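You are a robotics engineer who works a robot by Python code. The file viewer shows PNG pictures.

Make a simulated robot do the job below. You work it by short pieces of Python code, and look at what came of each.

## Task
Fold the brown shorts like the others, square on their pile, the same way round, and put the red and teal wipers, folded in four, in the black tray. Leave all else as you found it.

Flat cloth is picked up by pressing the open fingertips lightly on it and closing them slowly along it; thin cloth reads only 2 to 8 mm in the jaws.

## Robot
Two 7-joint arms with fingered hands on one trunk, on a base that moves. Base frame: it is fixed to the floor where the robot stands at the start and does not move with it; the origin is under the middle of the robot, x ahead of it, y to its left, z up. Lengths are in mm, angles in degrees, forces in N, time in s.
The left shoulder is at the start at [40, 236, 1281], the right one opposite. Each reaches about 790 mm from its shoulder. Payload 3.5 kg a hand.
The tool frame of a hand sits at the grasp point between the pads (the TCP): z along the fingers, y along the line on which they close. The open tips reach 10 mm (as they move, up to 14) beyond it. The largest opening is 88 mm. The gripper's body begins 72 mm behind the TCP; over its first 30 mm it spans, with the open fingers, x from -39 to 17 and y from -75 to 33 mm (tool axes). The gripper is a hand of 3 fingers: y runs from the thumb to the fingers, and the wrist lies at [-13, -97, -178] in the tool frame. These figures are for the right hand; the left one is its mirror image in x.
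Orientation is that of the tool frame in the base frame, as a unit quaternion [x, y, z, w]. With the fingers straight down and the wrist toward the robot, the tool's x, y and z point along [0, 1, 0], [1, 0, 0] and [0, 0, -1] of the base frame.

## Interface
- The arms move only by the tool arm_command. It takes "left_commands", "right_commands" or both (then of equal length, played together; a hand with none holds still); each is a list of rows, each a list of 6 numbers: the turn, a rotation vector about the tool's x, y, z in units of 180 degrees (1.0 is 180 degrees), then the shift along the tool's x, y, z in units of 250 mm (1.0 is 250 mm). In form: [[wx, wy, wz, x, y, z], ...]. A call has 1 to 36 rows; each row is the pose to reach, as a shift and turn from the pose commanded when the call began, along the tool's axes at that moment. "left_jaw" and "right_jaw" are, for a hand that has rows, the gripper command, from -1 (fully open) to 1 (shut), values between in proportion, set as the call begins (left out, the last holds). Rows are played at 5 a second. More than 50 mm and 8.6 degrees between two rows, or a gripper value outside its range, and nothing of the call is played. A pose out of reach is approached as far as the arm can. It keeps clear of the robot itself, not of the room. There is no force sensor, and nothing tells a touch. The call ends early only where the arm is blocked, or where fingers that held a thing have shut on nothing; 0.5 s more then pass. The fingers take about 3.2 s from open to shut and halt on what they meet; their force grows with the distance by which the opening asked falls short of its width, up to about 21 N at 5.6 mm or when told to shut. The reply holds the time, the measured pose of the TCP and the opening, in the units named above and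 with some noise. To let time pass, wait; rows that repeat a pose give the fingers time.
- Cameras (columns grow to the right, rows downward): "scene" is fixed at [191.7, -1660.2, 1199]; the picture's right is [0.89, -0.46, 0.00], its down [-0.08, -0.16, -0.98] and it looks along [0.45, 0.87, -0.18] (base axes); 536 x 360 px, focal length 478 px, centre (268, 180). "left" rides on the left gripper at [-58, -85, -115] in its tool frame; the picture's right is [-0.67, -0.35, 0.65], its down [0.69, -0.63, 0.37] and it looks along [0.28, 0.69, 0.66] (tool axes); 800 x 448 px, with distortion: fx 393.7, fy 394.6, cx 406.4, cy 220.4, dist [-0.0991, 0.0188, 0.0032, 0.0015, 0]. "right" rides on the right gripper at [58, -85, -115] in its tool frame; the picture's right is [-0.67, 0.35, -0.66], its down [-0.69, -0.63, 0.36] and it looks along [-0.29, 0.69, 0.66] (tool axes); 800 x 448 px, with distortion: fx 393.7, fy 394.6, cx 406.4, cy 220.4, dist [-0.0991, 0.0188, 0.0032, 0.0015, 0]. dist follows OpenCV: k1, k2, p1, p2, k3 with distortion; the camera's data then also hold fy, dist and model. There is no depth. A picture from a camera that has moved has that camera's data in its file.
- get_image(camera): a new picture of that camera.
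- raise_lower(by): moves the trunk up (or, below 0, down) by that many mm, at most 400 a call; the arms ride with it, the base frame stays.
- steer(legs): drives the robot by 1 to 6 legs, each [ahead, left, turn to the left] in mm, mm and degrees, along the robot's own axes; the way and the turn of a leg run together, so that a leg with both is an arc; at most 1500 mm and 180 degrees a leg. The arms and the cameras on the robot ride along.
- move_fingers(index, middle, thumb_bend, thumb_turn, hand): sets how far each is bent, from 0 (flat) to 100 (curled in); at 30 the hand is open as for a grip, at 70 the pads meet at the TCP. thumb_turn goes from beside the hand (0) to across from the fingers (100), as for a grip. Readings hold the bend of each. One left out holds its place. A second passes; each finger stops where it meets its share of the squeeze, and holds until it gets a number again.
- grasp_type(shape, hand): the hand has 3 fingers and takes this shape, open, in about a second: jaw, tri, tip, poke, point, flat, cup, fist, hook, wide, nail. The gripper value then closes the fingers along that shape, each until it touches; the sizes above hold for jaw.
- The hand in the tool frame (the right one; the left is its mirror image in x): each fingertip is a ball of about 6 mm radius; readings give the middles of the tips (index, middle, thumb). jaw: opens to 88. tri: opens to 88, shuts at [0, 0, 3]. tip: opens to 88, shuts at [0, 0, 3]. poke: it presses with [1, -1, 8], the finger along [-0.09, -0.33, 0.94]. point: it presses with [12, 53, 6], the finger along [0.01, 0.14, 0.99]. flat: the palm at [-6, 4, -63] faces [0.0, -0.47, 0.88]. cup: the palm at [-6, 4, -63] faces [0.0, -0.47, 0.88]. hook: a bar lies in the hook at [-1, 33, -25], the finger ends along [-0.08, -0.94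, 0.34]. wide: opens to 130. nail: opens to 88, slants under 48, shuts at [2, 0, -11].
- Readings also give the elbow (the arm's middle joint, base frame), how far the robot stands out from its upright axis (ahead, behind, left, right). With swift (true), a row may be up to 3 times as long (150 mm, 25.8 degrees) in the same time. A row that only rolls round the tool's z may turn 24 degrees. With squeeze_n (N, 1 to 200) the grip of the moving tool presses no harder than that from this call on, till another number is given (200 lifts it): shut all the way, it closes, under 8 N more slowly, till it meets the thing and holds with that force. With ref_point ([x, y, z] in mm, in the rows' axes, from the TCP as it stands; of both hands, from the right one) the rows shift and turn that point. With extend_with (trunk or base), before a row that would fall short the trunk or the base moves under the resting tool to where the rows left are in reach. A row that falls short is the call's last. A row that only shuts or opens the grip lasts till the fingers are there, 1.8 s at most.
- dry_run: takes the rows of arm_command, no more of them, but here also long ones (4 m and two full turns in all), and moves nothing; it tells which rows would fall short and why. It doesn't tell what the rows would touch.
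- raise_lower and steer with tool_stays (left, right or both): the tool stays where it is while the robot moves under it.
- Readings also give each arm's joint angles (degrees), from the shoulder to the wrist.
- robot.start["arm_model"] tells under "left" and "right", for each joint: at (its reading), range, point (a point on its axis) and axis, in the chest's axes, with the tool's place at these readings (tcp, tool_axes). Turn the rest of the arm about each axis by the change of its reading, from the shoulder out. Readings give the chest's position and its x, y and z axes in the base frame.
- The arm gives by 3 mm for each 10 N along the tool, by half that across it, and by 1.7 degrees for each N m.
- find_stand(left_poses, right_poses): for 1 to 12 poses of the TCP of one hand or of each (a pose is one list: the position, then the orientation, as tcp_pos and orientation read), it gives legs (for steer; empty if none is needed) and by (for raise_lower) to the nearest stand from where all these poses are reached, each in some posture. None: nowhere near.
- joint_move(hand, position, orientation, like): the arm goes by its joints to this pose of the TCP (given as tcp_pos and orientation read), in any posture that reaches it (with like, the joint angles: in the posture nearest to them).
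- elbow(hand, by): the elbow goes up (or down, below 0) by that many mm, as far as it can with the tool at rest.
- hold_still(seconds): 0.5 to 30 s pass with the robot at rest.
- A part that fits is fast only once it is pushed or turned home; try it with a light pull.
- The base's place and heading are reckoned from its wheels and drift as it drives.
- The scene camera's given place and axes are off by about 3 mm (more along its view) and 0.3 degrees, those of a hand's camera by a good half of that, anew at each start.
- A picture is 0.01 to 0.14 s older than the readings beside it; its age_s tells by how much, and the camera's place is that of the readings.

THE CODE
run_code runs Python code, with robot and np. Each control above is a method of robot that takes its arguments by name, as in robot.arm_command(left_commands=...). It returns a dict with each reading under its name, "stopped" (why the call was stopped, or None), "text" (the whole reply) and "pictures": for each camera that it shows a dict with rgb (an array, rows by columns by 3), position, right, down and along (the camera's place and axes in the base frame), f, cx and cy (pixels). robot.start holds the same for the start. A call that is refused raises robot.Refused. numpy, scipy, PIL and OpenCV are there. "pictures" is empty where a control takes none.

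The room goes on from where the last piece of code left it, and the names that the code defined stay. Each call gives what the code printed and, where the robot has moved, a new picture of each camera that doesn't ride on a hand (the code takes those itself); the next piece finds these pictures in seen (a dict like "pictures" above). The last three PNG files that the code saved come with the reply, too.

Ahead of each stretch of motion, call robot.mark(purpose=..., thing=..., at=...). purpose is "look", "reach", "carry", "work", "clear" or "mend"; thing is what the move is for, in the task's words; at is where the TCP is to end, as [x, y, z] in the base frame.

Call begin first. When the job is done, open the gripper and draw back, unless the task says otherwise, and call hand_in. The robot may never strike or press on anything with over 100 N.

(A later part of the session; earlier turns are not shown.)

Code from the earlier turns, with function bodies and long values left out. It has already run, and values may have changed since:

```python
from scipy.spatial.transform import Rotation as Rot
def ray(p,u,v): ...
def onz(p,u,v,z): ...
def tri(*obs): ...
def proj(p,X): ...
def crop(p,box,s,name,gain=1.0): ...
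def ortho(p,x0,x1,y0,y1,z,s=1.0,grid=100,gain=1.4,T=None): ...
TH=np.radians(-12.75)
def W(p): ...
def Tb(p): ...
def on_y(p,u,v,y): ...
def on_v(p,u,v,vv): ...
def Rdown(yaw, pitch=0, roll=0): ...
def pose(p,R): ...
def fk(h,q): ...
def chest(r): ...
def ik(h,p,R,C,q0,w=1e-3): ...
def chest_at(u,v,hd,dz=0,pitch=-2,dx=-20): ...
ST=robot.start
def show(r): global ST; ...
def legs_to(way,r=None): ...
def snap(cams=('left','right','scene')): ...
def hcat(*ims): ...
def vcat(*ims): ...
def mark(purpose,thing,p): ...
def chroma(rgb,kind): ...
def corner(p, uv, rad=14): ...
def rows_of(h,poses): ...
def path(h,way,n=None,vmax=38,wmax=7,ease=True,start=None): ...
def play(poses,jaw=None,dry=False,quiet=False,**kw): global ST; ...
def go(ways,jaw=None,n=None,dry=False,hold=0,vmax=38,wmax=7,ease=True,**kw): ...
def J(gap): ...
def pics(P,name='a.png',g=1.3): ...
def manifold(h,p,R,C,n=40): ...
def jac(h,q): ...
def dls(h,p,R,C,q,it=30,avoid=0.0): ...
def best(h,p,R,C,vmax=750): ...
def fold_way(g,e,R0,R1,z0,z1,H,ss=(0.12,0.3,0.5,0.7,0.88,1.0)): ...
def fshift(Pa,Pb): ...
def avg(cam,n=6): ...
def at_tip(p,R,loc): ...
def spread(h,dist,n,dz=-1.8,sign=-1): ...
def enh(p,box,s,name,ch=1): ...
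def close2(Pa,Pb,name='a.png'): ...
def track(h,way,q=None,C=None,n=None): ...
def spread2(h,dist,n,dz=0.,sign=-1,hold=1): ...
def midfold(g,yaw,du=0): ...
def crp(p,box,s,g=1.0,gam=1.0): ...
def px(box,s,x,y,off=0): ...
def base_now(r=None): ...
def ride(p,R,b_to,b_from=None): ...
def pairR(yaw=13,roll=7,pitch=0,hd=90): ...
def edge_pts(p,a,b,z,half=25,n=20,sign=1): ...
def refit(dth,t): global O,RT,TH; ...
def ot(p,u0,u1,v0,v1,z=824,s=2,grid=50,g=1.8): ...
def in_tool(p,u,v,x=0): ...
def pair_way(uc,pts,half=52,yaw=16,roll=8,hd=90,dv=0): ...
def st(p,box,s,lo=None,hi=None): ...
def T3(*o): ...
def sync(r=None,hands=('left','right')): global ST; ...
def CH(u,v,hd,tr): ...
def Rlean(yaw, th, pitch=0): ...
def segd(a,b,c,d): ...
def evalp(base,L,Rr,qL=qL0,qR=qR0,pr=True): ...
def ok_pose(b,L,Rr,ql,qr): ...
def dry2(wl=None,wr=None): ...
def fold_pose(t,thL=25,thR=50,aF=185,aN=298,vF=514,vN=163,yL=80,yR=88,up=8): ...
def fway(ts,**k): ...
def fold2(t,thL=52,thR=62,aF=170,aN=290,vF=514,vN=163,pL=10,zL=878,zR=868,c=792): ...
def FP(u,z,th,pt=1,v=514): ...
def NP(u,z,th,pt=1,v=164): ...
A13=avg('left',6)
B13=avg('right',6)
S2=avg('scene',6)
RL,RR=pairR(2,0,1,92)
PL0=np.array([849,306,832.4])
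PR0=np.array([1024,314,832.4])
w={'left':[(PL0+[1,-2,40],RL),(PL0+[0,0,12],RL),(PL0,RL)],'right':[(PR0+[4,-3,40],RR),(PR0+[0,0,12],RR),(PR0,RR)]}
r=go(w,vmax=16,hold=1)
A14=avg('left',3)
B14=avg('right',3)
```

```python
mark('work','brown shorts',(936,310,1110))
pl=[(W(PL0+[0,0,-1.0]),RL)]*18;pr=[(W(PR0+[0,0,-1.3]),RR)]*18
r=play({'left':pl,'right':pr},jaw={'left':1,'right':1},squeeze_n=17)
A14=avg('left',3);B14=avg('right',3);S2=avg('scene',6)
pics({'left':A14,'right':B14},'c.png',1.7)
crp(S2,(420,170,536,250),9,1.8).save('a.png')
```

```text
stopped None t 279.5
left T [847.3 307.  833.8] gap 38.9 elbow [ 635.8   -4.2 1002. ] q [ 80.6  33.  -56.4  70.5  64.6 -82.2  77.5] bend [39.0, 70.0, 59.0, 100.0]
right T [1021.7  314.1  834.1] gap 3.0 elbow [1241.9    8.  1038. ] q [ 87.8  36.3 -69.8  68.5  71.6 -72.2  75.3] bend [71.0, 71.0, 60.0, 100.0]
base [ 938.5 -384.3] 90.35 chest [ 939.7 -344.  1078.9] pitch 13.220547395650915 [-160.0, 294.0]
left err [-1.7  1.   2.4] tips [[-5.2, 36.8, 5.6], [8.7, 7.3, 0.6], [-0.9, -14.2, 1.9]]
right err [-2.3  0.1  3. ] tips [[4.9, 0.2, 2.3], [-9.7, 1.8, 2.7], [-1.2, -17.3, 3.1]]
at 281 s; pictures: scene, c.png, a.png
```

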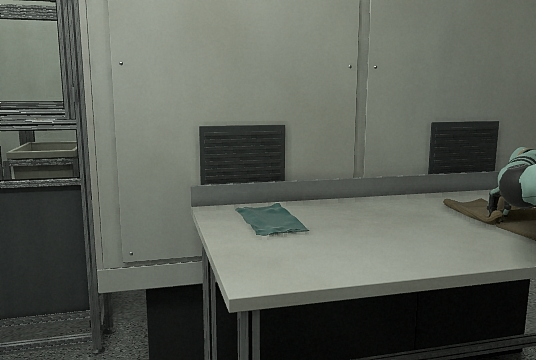

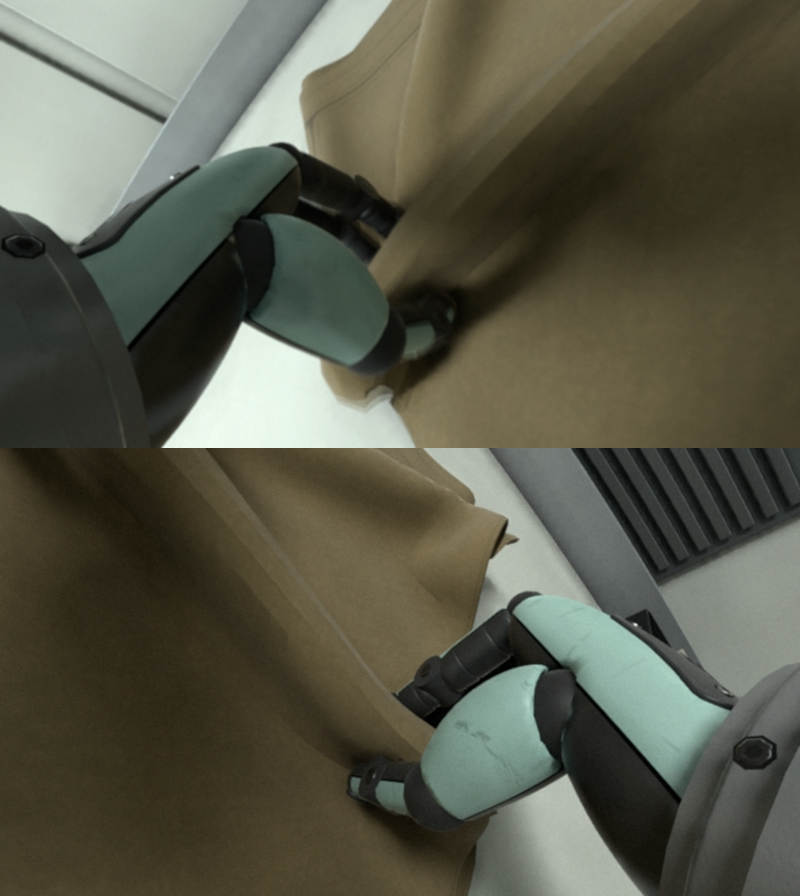

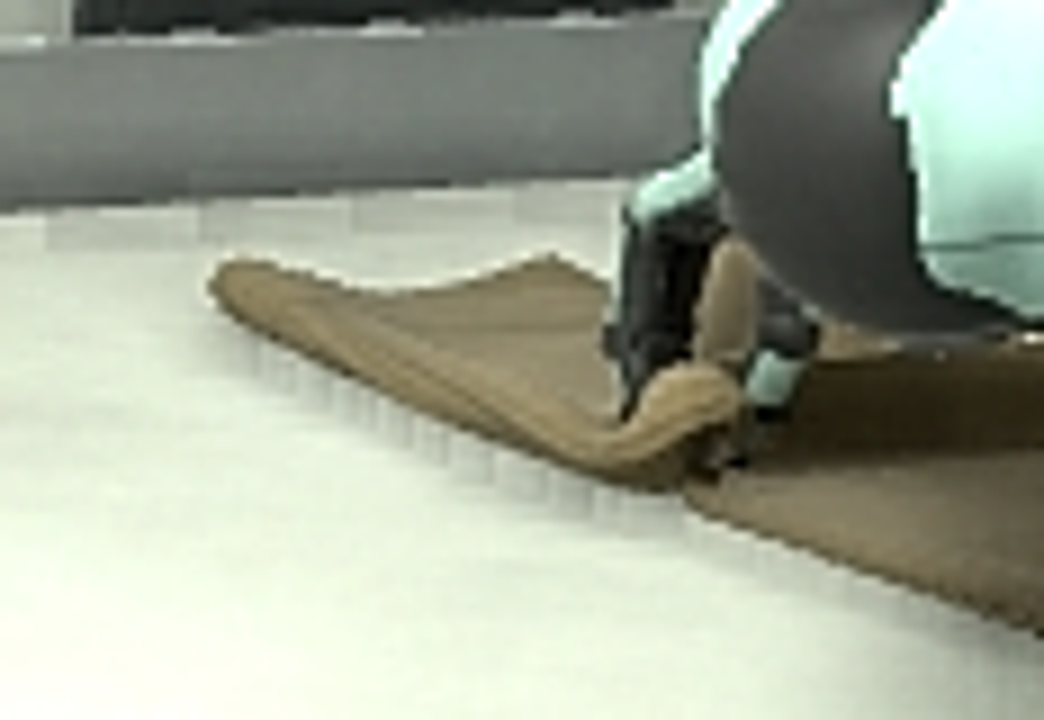

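```python
r=robot.get_image(camera='left')
print({k:r[k] for k in r if 'finger' in k or 'bend' in k or k=='clock'})
A14=avg('left',3);B14=avg('right',3);S2=avg('scene',6)
pics({'left':A14,'right':B14},'c.png',1.7)
crp(S2,(420,170,536,250),9,1.8).save('a.png')
```

```text
{}
at 281 s; pictures: c.png, a.png
```

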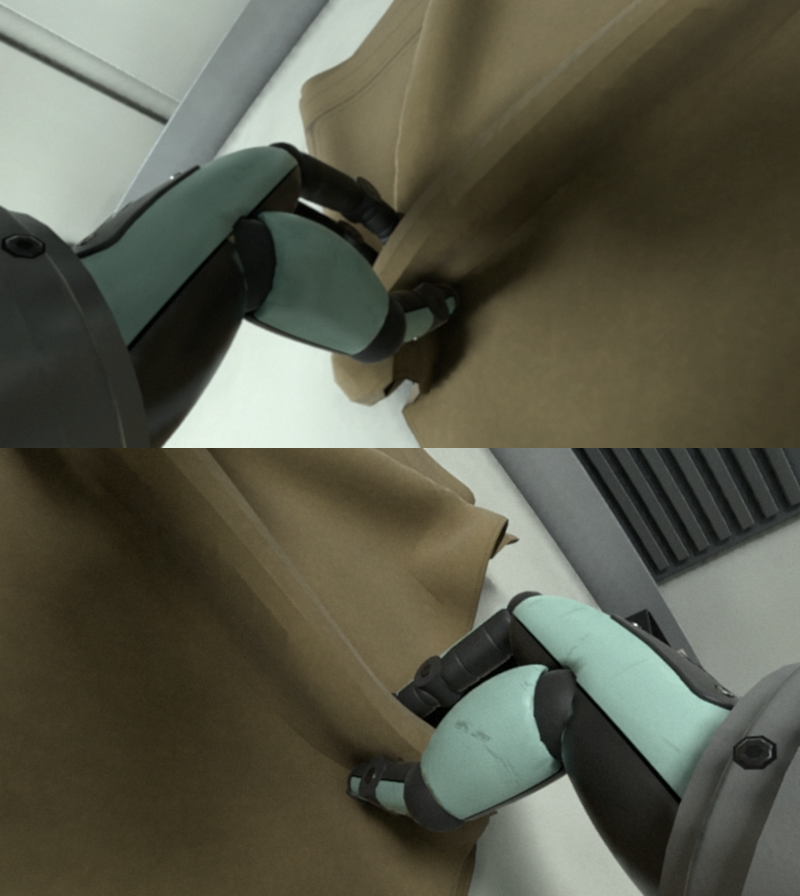

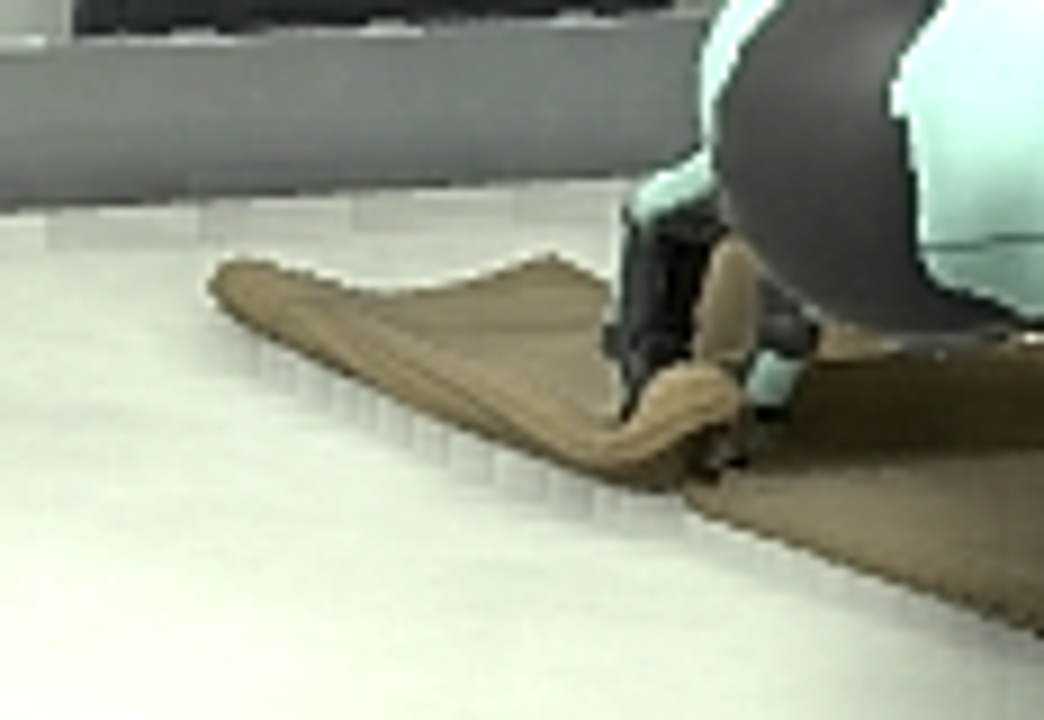

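```python
pl=[(W(PL0+[0,0,2.5]),RL)]+[(W(PL0+[0,0,3.5]),RL)]*7;pr=[(W(PR0+[0,0,2.0]),RR)]+[(W(PR0+[0,0,3.0]),RR)]*7
r=play({'left':pl,'right':pr},jaw={'left':1,'right':1},squeeze_n=17)
A14=avg('left',3);B14=avg('right',3);S2=avg('scene',6)
pics({'left':A14,'right':B14},'c.png',1.7)
```

```text
stopped None t 282.6
left T [847.3 307.1 837. ] gap 7.6 elbow [ 634.6   -3.4 1004. ] q [ 80.9  33.2 -56.3  70.9  65.1 -82.9  77.7] bend [62.0, 70.0, 68.0, 99.0]
right T [1021.7  314.4  836.2] gap 1.6 elbow [1241.9    8.  1039. ] q [ 88.   36.5 -69.7  68.8  71.8 -72.6  75.6] bend [71.0, 71.0, 61.0, 100.0]
base [ 938.5 -384.3] 90.35 chest [ 939.7 -343.  1078.9] pitch 13.27352322675134 [-160.0, 294.0]
left err [-1.7  1.1  1.1] tips [[-4.7, 15.6, 1.2], [7.8, 3.1, 4.9], [-5.0, -6.2, 0.3]]
right err [-2.3  0.4  0.8] tips [[6.1, -0.1, 3.5], [-7.8, 2.7, 3.8], [-0.4, -15.7, 2.5]]
at 283 s; pictures: scene, c.png
```

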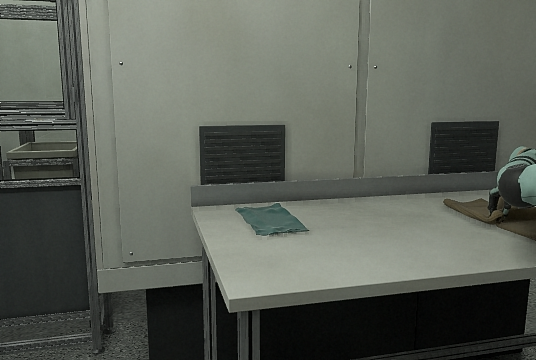

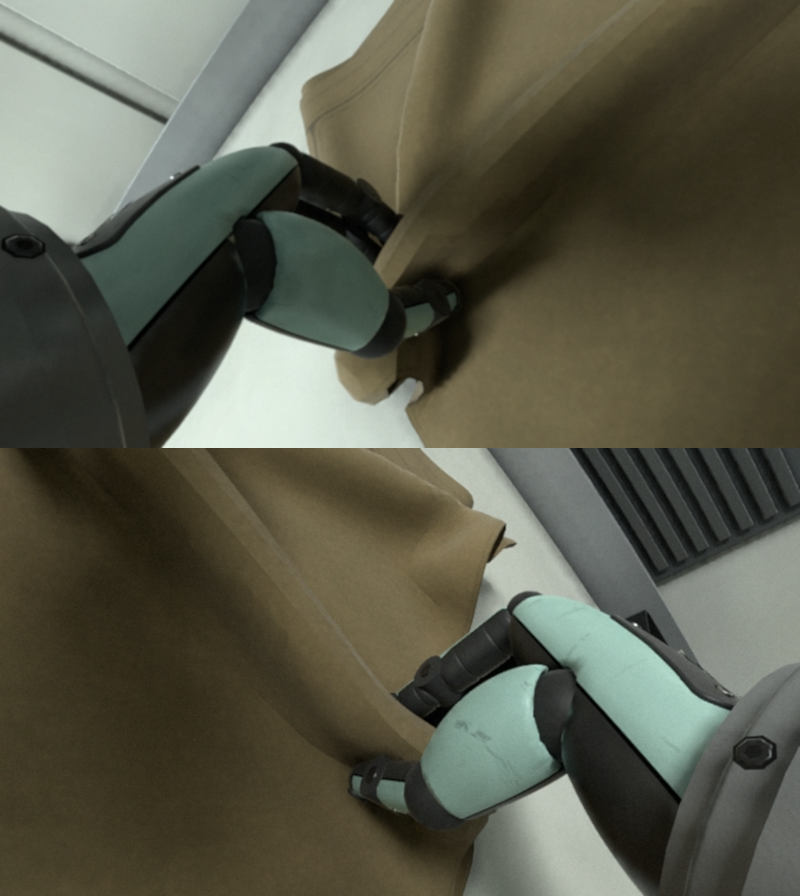

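```python
w={'left':[(PL0+[0,0,25],RL),(PL0+[0,2,75],RL)],'right':[(PR0+[0,0,25],RR),(PR0+[0,0,75],RR)]}
r=go(w,vmax=15)
A14=avg('left',3);B14=avg('right',3);S2=avg('scene',6)
pics({'left':A14,'right':B14},'c.png',1.7)
crp(S2,(420,160,536,250),9,1.8).save('a.png')
```

```text
stopped None t 284.6
left T [847.6 309.6 906.8] gap 7.3 elbow [ 634.3    3.6 1037. ] q [ 86.6  35.1 -52.8  72.5  73.  -91.6  78.4] bend [62.0, 70.0, 68.0, 99.0]
right T [1022.2  314.   907. ] gap 1.6 elbow [1248.4   11.3 1079. ] q [ 94.6  39.8 -68.4  71.8  80.4 -79.7  76.1] bend [71.0, 71.0, 61.0, 100.0]
base [ 938.5 -384.3] 90.35 chest [ 939.9 -341.4 1078.3] pitch 13.391288751352965 [-160.0, 294.0]
left err [-1.4  1.6 -0.6] tips [[-4.7, 15.6, 1.2], [7.3, 4.1, 4.7], [-5.0, -5.0, 1.5]]
right err [-1.8 -0.  -0.4] tips [[6.1, -0.1, 3.5], [-7.8, 2.7, 3.8], [-0.4, -15.7, 2.5]]
at 286 s; pictures: scene, c.png, a.png
```

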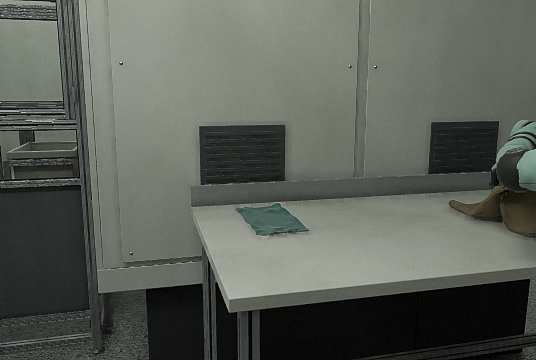

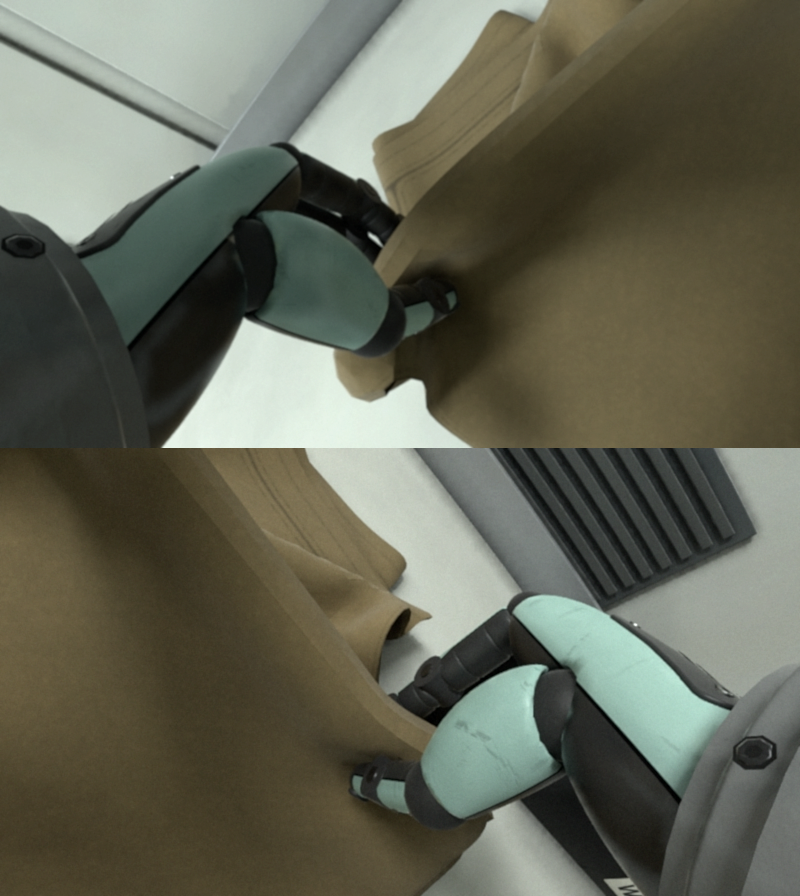

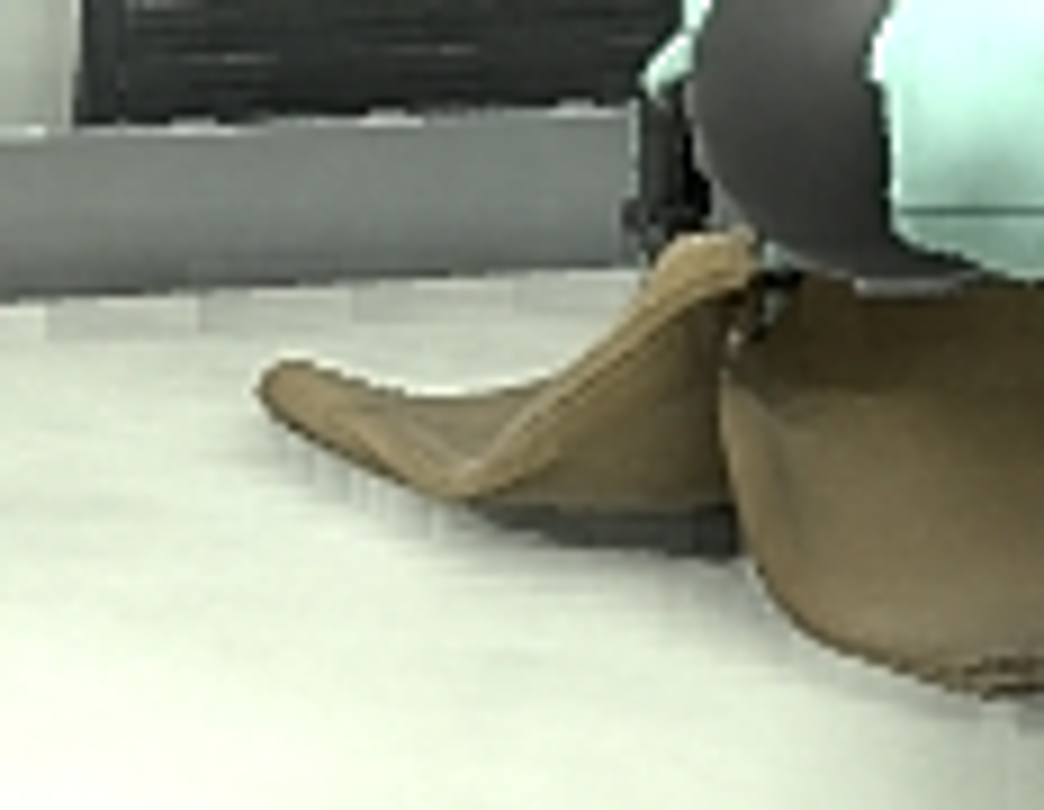

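```python
def PP(uc,v,z,pt,hd=90,half=87.6,yaw=2):
    a,b=pairR(yaw,0,pt,hd);d=half*np.array([np.sin(np.radians(hd)),-np.cos(np.radians(hd)),0]);c=np.array([uc,v,z],float)
    return (c-d,a),(c+d,b)
def pway(L,**k):
    P=[PP(*x,**k) for x in L];return {'left':[p[0] for p in P],'right':[p[1] for p in P]}
w=pway([(936.5,312,990,3,91.5),(936.5,318,1070,7,91),(936.5,322,1120,10,90.3)])
if go(w,dry=True): r=go(w,vmax=22,quiet=True);show(r)
A14=avg('left',3);B14=avg('right',3);S2=avg('scene',6)
pics({'left':A14,'right':B14},'c.png',1.7)
crp(S2,(420,100,536,250),7,1.8).save('a.png')
```

```text
['every row is in reach']
stopped None t 290.0
left T [ 847.   323.1 1119.3] gap 7.3 elbow [ 656.1    6.7 1146. ] q [ 106.1   36.7  -46.5   64.1   82.5 -101.6   72.7] bend [62.0, 70.0, 68.0, 99.0]
right T [1022.1  322.1 1120.1] gap 1.4 elbow [1229.9    1.7 1177. ] q [112.3  41.5 -61.   65.2  90.  -93.7  74.4] bend [71.0, 71.0, 61.0, 100.0]
base [ 938.5 -384.3] 90.35 chest [ 939.8 -341.8 1079.4] pitch 13.308846864990992 [-160.0, 294.0]
at 292 s; pictures: scene, c.png, a.png
```

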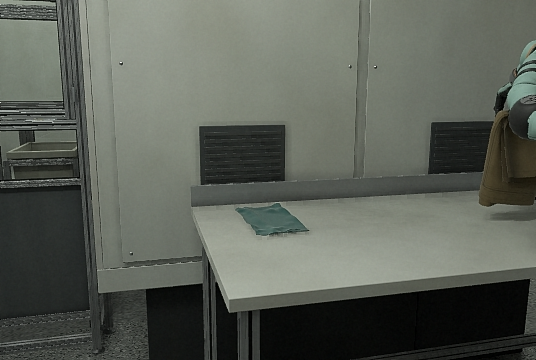

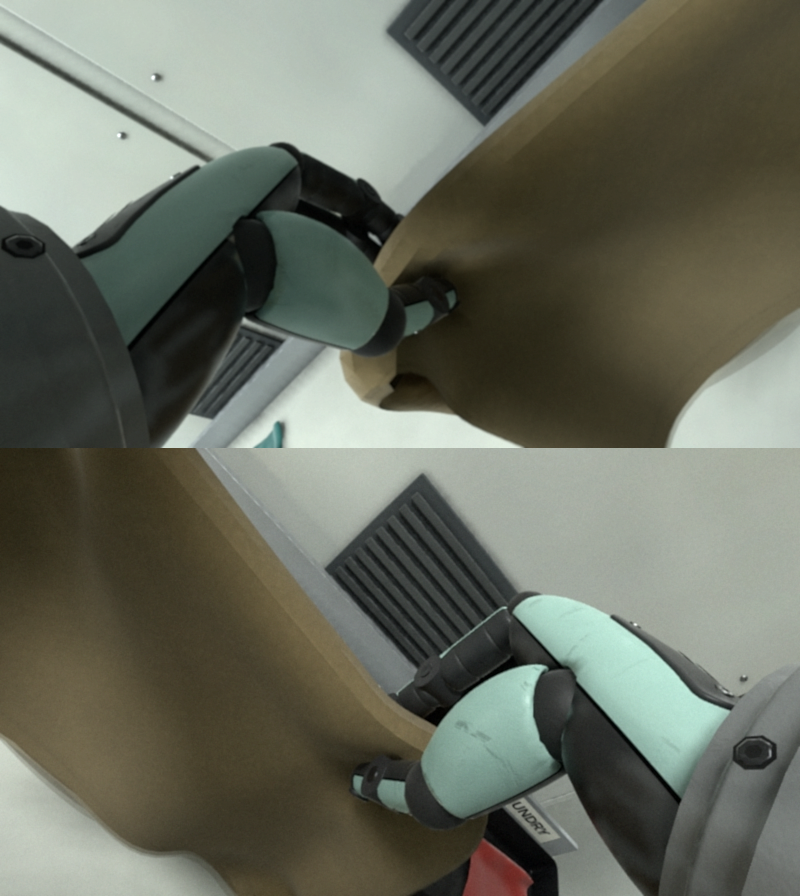

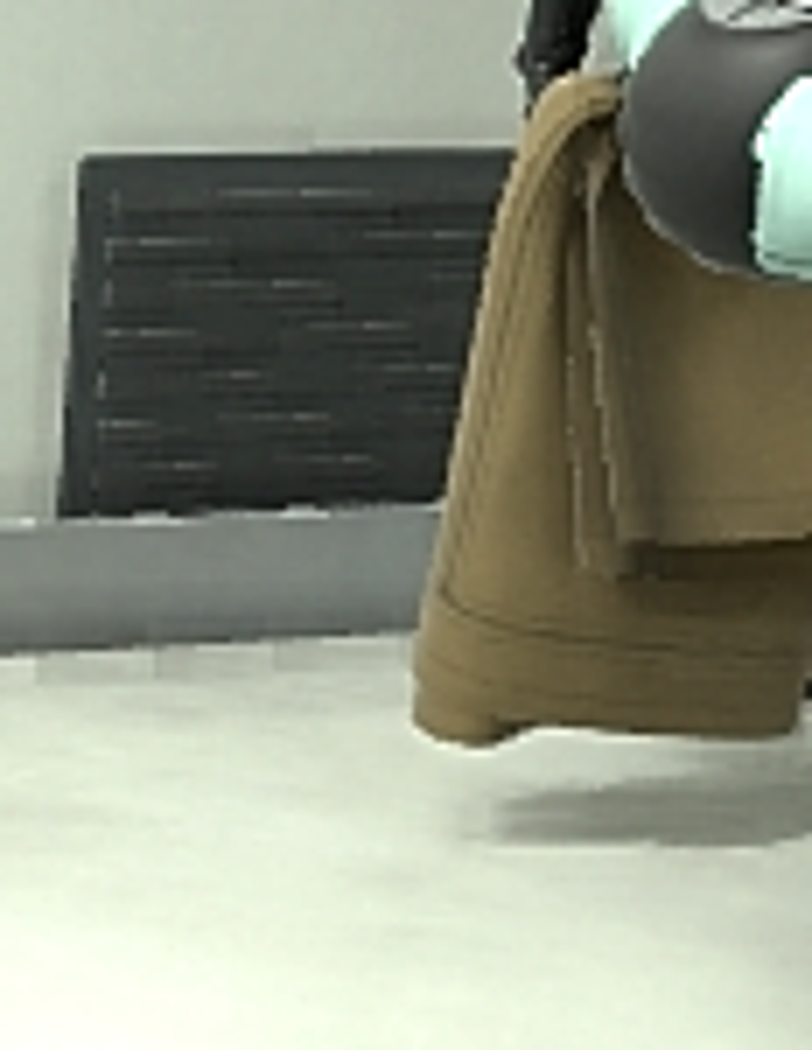

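```python
a=onz(S2,228.5,298.6,822);b=onz(S2,530,268.6,822);th0=np.arctan2(*(b-a)[1::-1]);R0m=Rot.from_euler('z',th0).as_matrix()
T0=lambda X:(np.array(X)-[a[0],a[1],0])@R0m
print(np.degrees(th0),np.degrees(TH),T0(S2['position']),T0(onz(S2,192,207,822)))
def sc_on_u(px,py,u):
    o,d=ray(S2,px,py);o=T0(o);d=d@R0m;return o+d*(u-o[0])/d[0]
for nm,px,py,us in (('waist crease',487,206.4,(790,805,820)),('waist left',479.3,203,(790,805)),('waist right',534,205,(970,990)),('near hem',508.6,177.9,(820,835)),('far hem',502.9,182,(820,835)),('pinch',499,110.5,(805,820,847))):
    print(nm,[sc_on_u(px,py,u).round() for u in us])
A15=avg('left',3);B15=avg('right',3);pics({'left':A15,'right':B15},'c.png',1.7)
```

```text
-13.750518859085696 -10.649999999999999 [-123.  -829.7 1199. ] [ -7.6 746.3 822. ]
waist crease [array([790., 312., 881.]), array([805., 331., 876.]), array([820., 350., 870.])]
waist left [array([790., 346., 883.]), array([805., 365., 878.])]
waist right [array([970., 335., 870.]), array([990., 356., 864.])]
near hem [array([820., 273., 969.]), array([835., 291., 965.])]
far hem [array([820., 294., 953.]), array([835., 312., 950.])]
pinch [array([ 805.,  315., 1150.]), array([ 820.,  334., 1150.]), array([ 847.,  367., 1148.])]
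at 292 s; pictures: c.png
```

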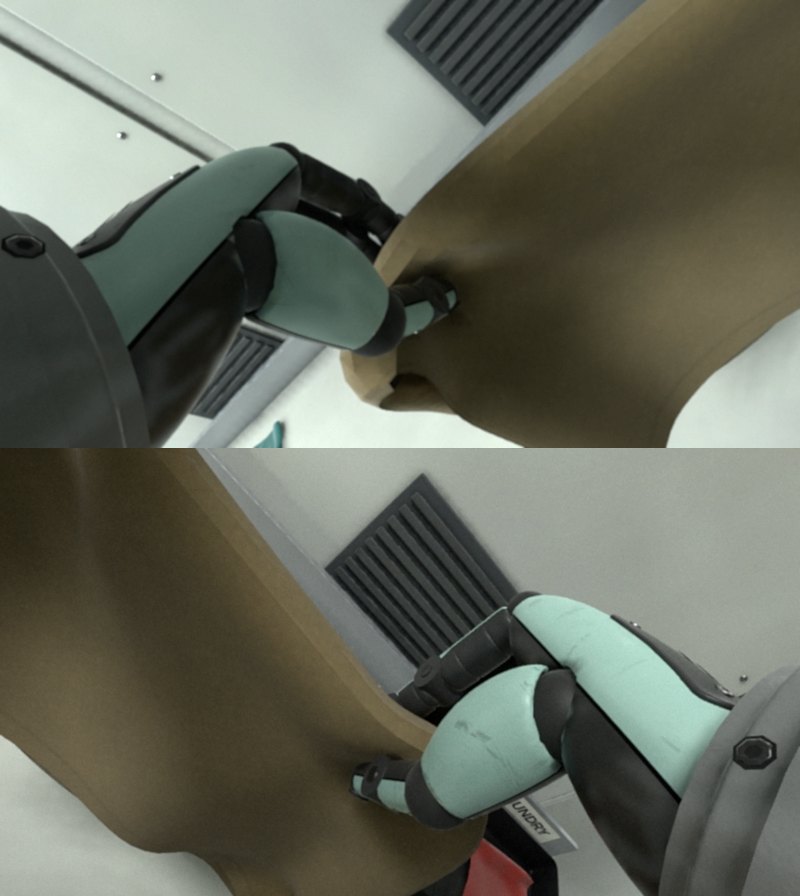

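```python
mark('carry','brown shorts',(1362,105,880))
r=robot.steer(legs=legs_to([(1366,-366,90.3)]));sync(r);show(r)
A16=avg('left',4);B16=avg('right',4);pics({'left':A16,'right':B16},'c.png',1.7)
hcat(ot(A16,1050,1700,50,800,878,1.1,50,2.2),ot(B16,1050,1700,50,800,878,1.1,50,2.2)).save('a.png')
```

```text
stopped None t 295.2
left T [1278.3  347.4 1119.3] gap 7.3 elbow [1085.9   31.6 1146. ] q [ 106.1   36.7  -46.6   64.1   82.5 -101.6   72.6] bend [62.0, 70.0, 68.0, 99.0]
right T [1453.5  346.1 1119.9] gap 1.4 elbow [1658.9   25.4 1177. ] q [112.3  41.5 -61.   65.1  90.  -93.6  74.3] bend [71.0, 71.0, 61.0, 100.0]
base [1365.2 -362.3] 90.44999999999999 chest [1369.8 -317.8 1079.4] pitch 13.314734638524266 [-161.0, 293.0]
at 297 s; pictures: scene, c.png, a.png
```

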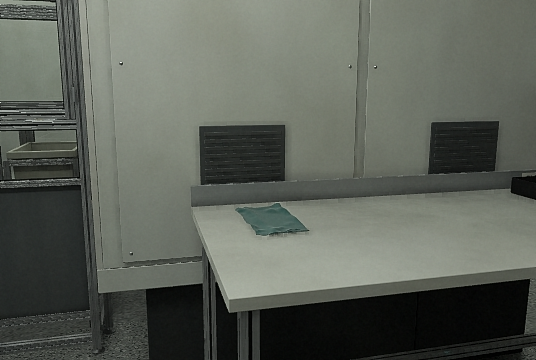

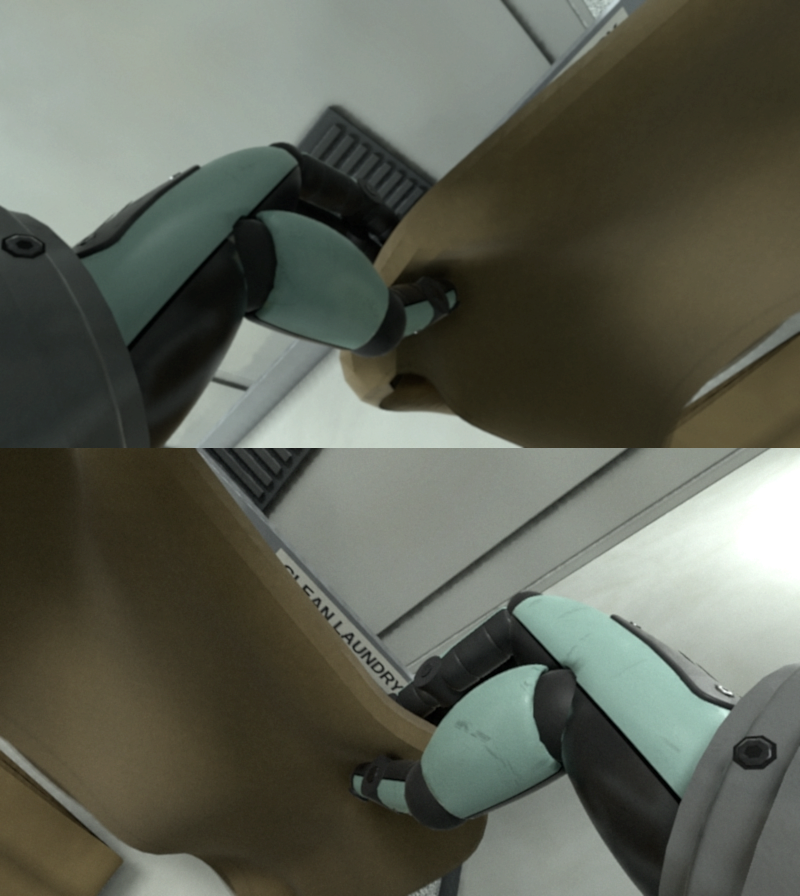

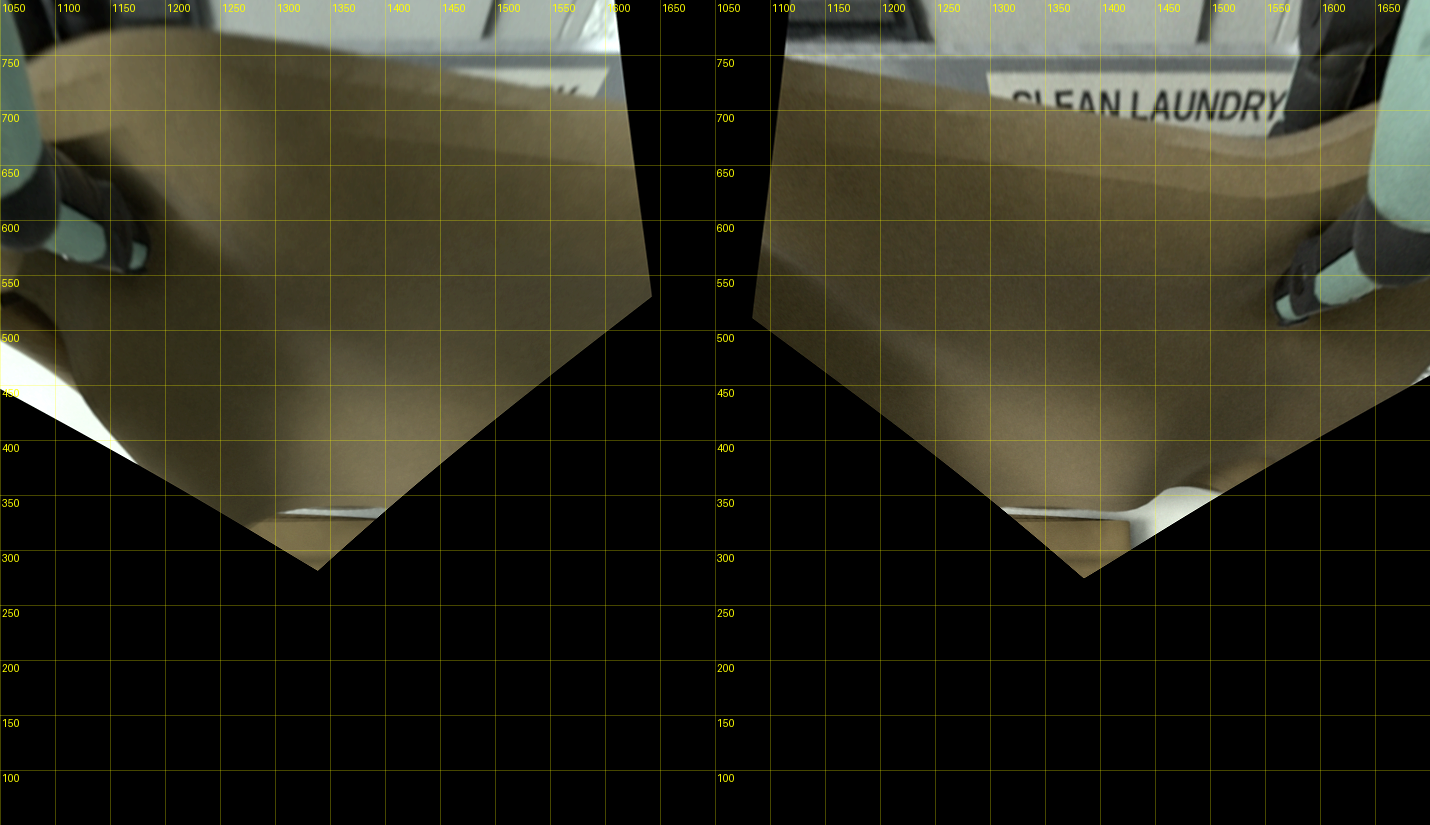

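```python
hcat(ot(A16,1230,1500,250,420,845,2.6,20,2.4),ot(B16,1230,1500,250,420,845,2.6,20,2.4)).save('a.png')
print(Tb(onz(B16,122,413,845)),Tb(A16['position']),Tb(B16['position']))
lay=[(1362.5,338,1098,10),(1362.5,315,1075,12),(1362.5,262,1024,16),(1362.5,200,962,22),(1362.5,140,905,28),(1362.5,104,880,32),(1362.5,84,884,30)]
w=pway(lay)
go(w,dry=True)
for h in w: track(h,w[h],n=6)
```

```text
[1428.9  333.9  845. ] [1332.   241.6 1218.4] [1397.6  240.2 1218.2]
['every row is in reach']
   left [1274.7  325.3 1084.2] 0.1 [  99.8   40.8  -47.5   77.5   81.1 -102.1   80. ] [1055.3   33.  1117.3]
   left [1274.9  278.8 1040.2] 0.1 [  92.    46.8  -49.4   97.8   77.2 -104.4   93.3] [1016.    20.8 1087.6]
   left [1274.9  224.9  986.8] 0.3 [  83.8   50.8  -53.1  116.6   68.7 -107.9  107.4] [ 986.3    4.6 1055.3]
   left [1274.9  171.1  933.1] 0.0 [  75.4   51.4  -59.3  130.7   56.6 -114.8  120.6] [ 972.3  -10.9 1016.6]
   left [1274.9  122.9  889.3] 0.0 [  67.2   49.2  -67.2  138.9   43.3 -123.8  129.9] [970.6 -27.8 972.5]
   left [1274.9   84.   884. ] 15.2 [  61.5   45.8  -66.9  143.    44.5 -135.6  134.2] [977.  -40.1 941.2]
   right [1449.8  325.5 1084.2] 0.1 [107.8  45.6 -62.8  77.8  86.7 -92.8  82.7] [1684.8   28.3 1157.2]
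   right [1450.1  278.8 1040.3] 0.2 [102.6  52.2 -65.4  98.2  80.3 -94.1  97.6] [1722.9   17.6 1139.8]
   right [1450.1  224.9  986.8] 0.0 [ 97.   56.  -69.7 116.9  70.2 -98.8 114.8] [1747.5    8.5 1117.5]
   right [1450.1  171.1  933.1] 0.0 [  90.6   55.4  -76.   130.8   59.2 -109.9  132.1] [1754.     6.4 1084.2]
   right [1450.1  122.9  889.3] 0.0 [  82.8   51.1  -82.8  138.7   50.6 -125.7  146.3] [1747.5    5.7 1036.9]
   right [1450.1   84.   884. ] 12.0 [  76.8   47.7  -81.2  143.    55.6 -141.1  153.9] [1741.6    0.9 1003.4]
at 297 s; pictures: scene, a.png
```

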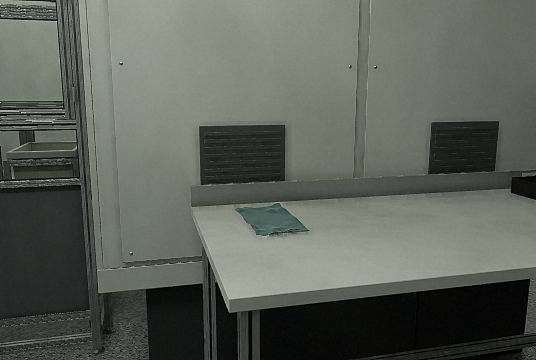

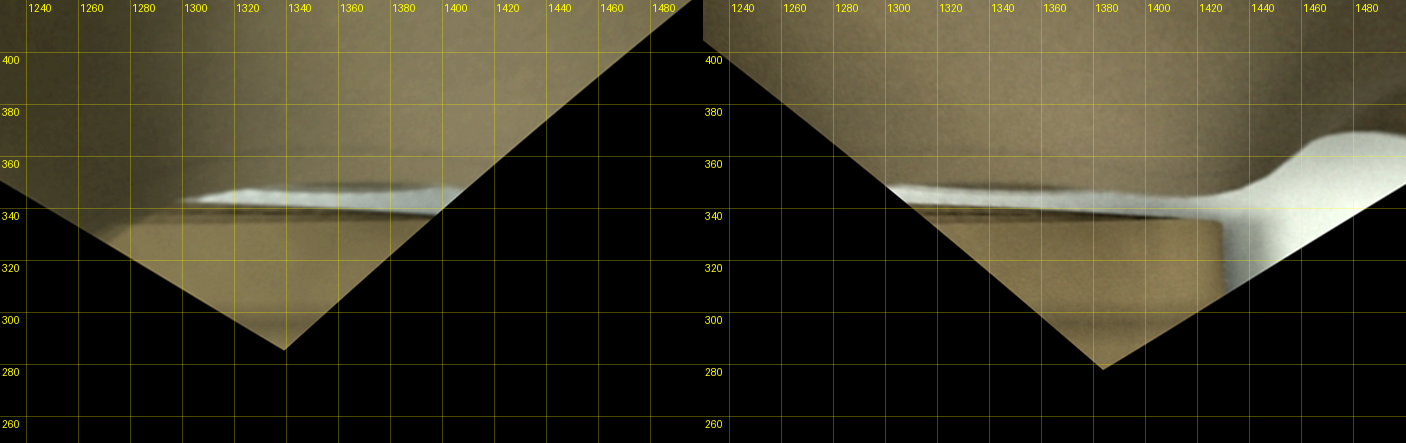

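```python
refit(0,(8,2))
w=pway([(1364,352,1090,11),(1364,345,1066,13),(1364,312,1036,17),(1364,284,1014,20)])
if go(w,dry=True): r=go(w,vmax=16,quiet=True);show(r)
A17=avg('left',4);B17=avg('right',4);pics({'left':A17,'right':B17},'c.png',1.9)
hcat(ot(A17,1180,1560,130,400,850,1.9,20,2.4),ot(B17,1180,1560,130,400,850,1.9,20,2.4)).save('a.png')
```

```text
['every row is in reach']
stopped None t 300.0
left T [1275.3  283.1 1014.4] gap 7.3 elbow [1007.7   13.3 1065. ] q [  87.6   45.5  -50.2  100.8   66.7 -100.5   94.6] bend [62.0, 69.0, 68.0, 99.0]
right T [1450.4  283.5 1014. ] gap 1.1 elbow [1726.8    9.1 1116. ] q [ 97.   53.  -64.9 102.4  69.4 -91.6 100.1] bend [71.0, 70.0, 61.0, 100.0]
base [1357.1 -364.3] 90.44999999999999 chest [1360.8 -320.5 1079.5] pitch 13.27352322675134 [-161.0, 293.0]
at 301 s; pictures: scene, c.png, a.png
```

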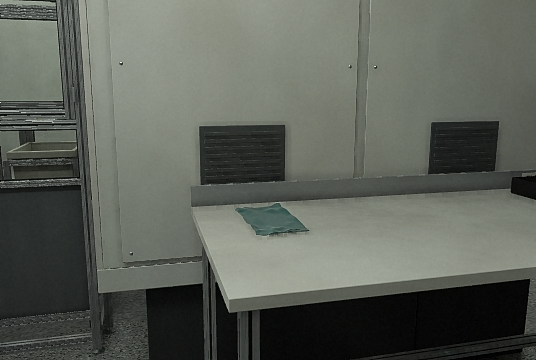

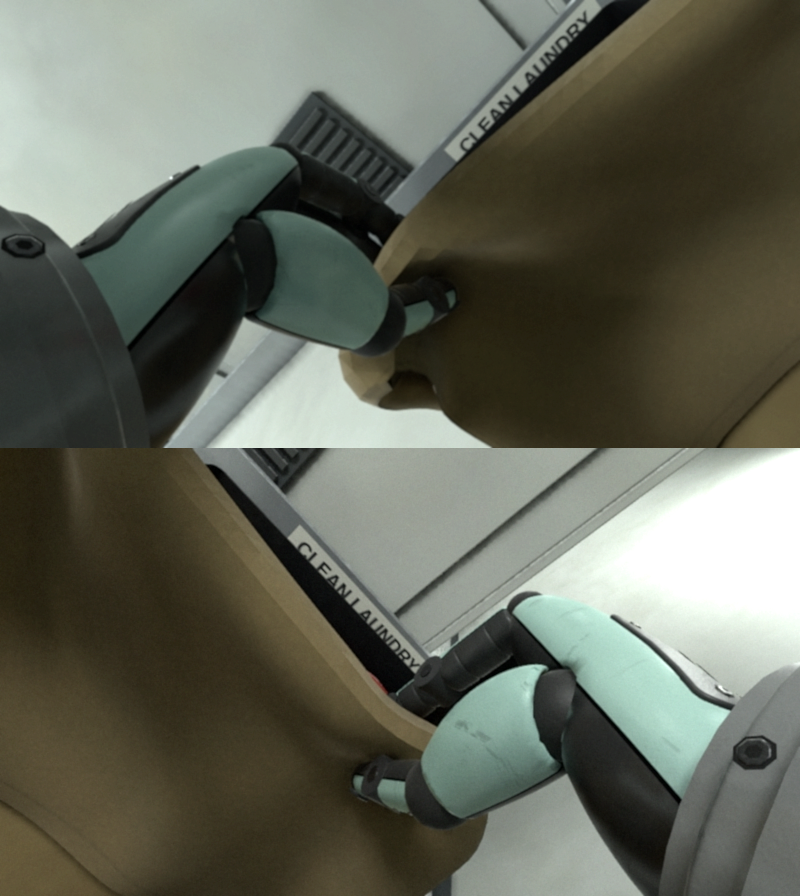

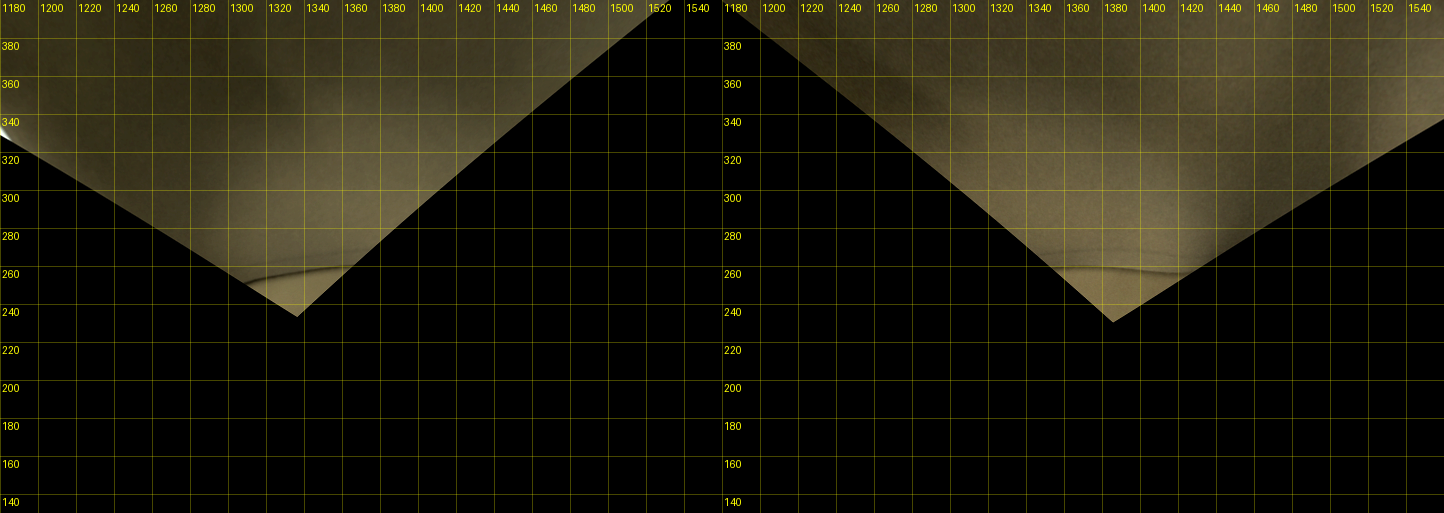

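```python
w=pway([(1364,277,1003,21),(1364,252,996,22),(1364,222,983,24),(1364,190,962,26)])
r=go(w,vmax=14,quiet=True);show(r)
A17=avg('left',4);B17=avg('right',4);pics({'left':A17,'right':B17},'c.png',1.9)
hcat(ot(A17,1130,1510,80,400,850,1.9,20,2.4),ot(B17,1230,1610,80,400,850,1.9,20,2.4)).save('a.png')
```

```text
stopped None t 303.5
left T [1275.1  188.6  961.9] gap 7.0 elbow [ 976.2   -8.9 1024. ] q [  77.4   49.3  -54.8  126.8   59.2 -114.9  116.3] bend [62.0, 69.0, 68.0, 99.0]
right T [1450.3  189.8  962. ] gap 0.0 elbow [1754.9   -4.9 1088. ] q [  89.7   57.   -69.6  128.1   60.4 -107.1  124.5] bend [71.0, 70.0, 62.0, 100.0]
base [1357.1 -364.3] 90.44999999999999 chest [1360.8 -321.2 1080. ] pitch 13.208776552946256 [-161.0, 293.0]
at 304 s; pictures: scene, c.png, a.png
```

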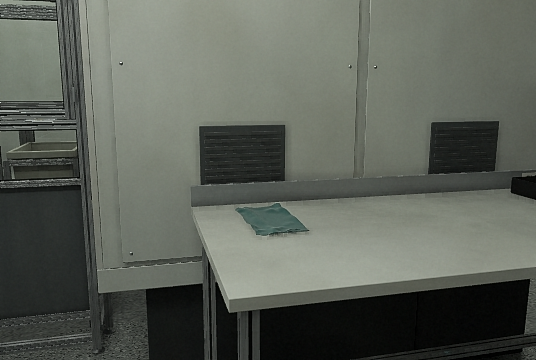

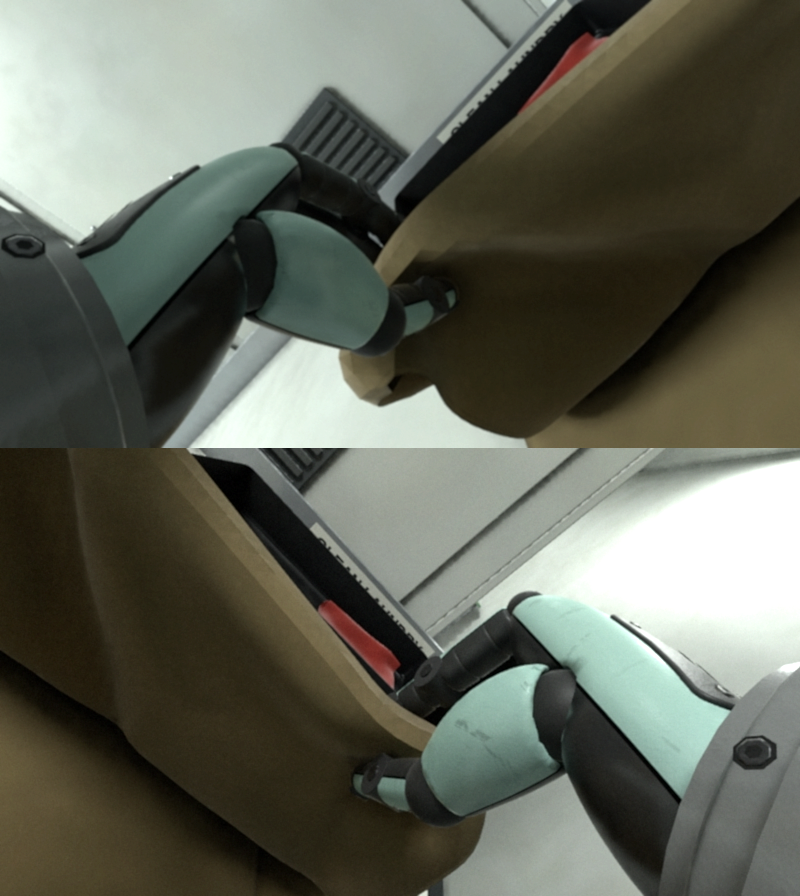

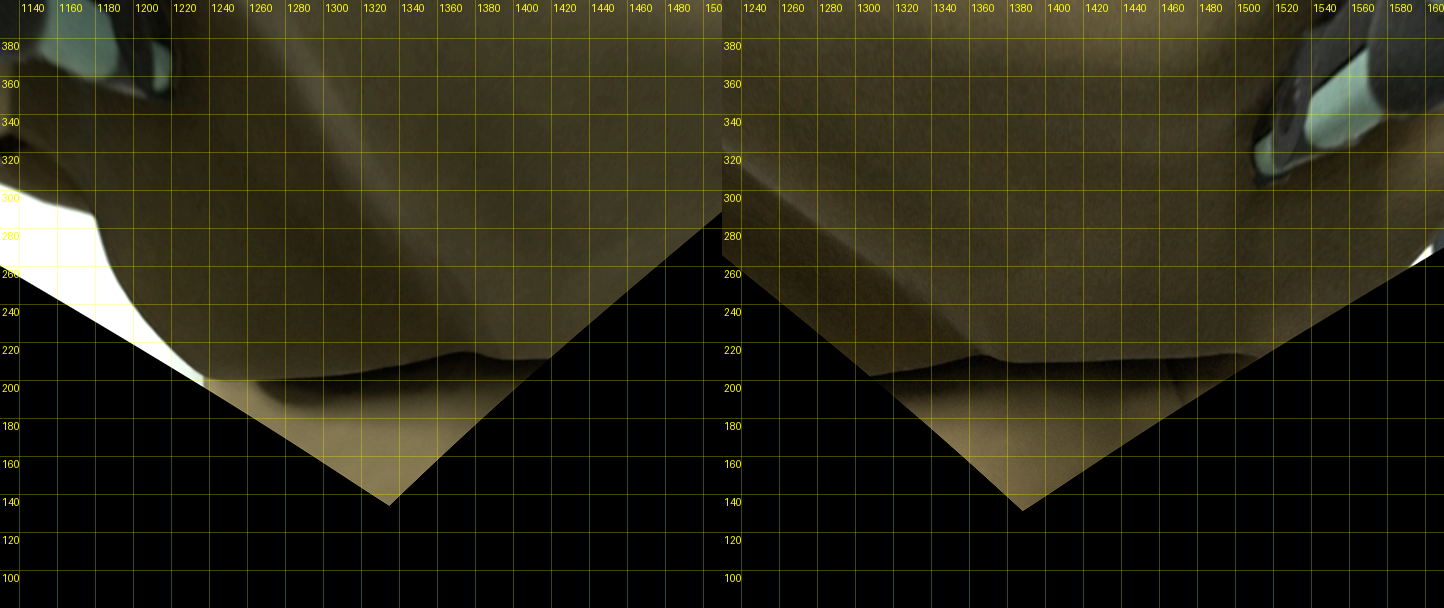

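```python
w=pway([(1365,160,937,28),(1366,130,910,29)])
if go(w,dry=True): r=go(w,vmax=14,quiet=True);show(r)
A17=avg('left',4);B17=avg('right',4);pics({'left':A17,'right':B17},'c.png',1.9)
hcat(ot(A17,1130,1510,30,400,853,1.9,20,2.4),ot(B17,1230,1610,30,400,853,1.9,20,2.4)).save('a.png')
print(Tb(A17['position']),Tb(B17['position']))
```

```text
['every row is in reach']
stopped None t 306.2
left T [1277.6  129.1  910. ] gap 7.0 elbow [976.3 -25.2 975. ] q [  68.3   46.4  -61.6  137.5   49.8 -126.7  127.9] bend [62.0, 69.0, 68.0, 99.0]
right T [1453.1  129.8  910.3] gap 0.0 elbow [1755.7   -8.8 1043. ] q [  81.4   54.3  -75.3  139.3   53.9 -122.5  139.3] bend [71.0, 70.0, 63.0, 100.0]
base [1357.1 -364.3] 90.44999999999999 chest [1360.7 -321.4 1080. ] pitch 13.197006277789086 [-161.0, 293.0]
[1331.5   -3.   970.4] [1399.    -1.9  970.1]
at 306 s; pictures: scene, c.png, a.png
```

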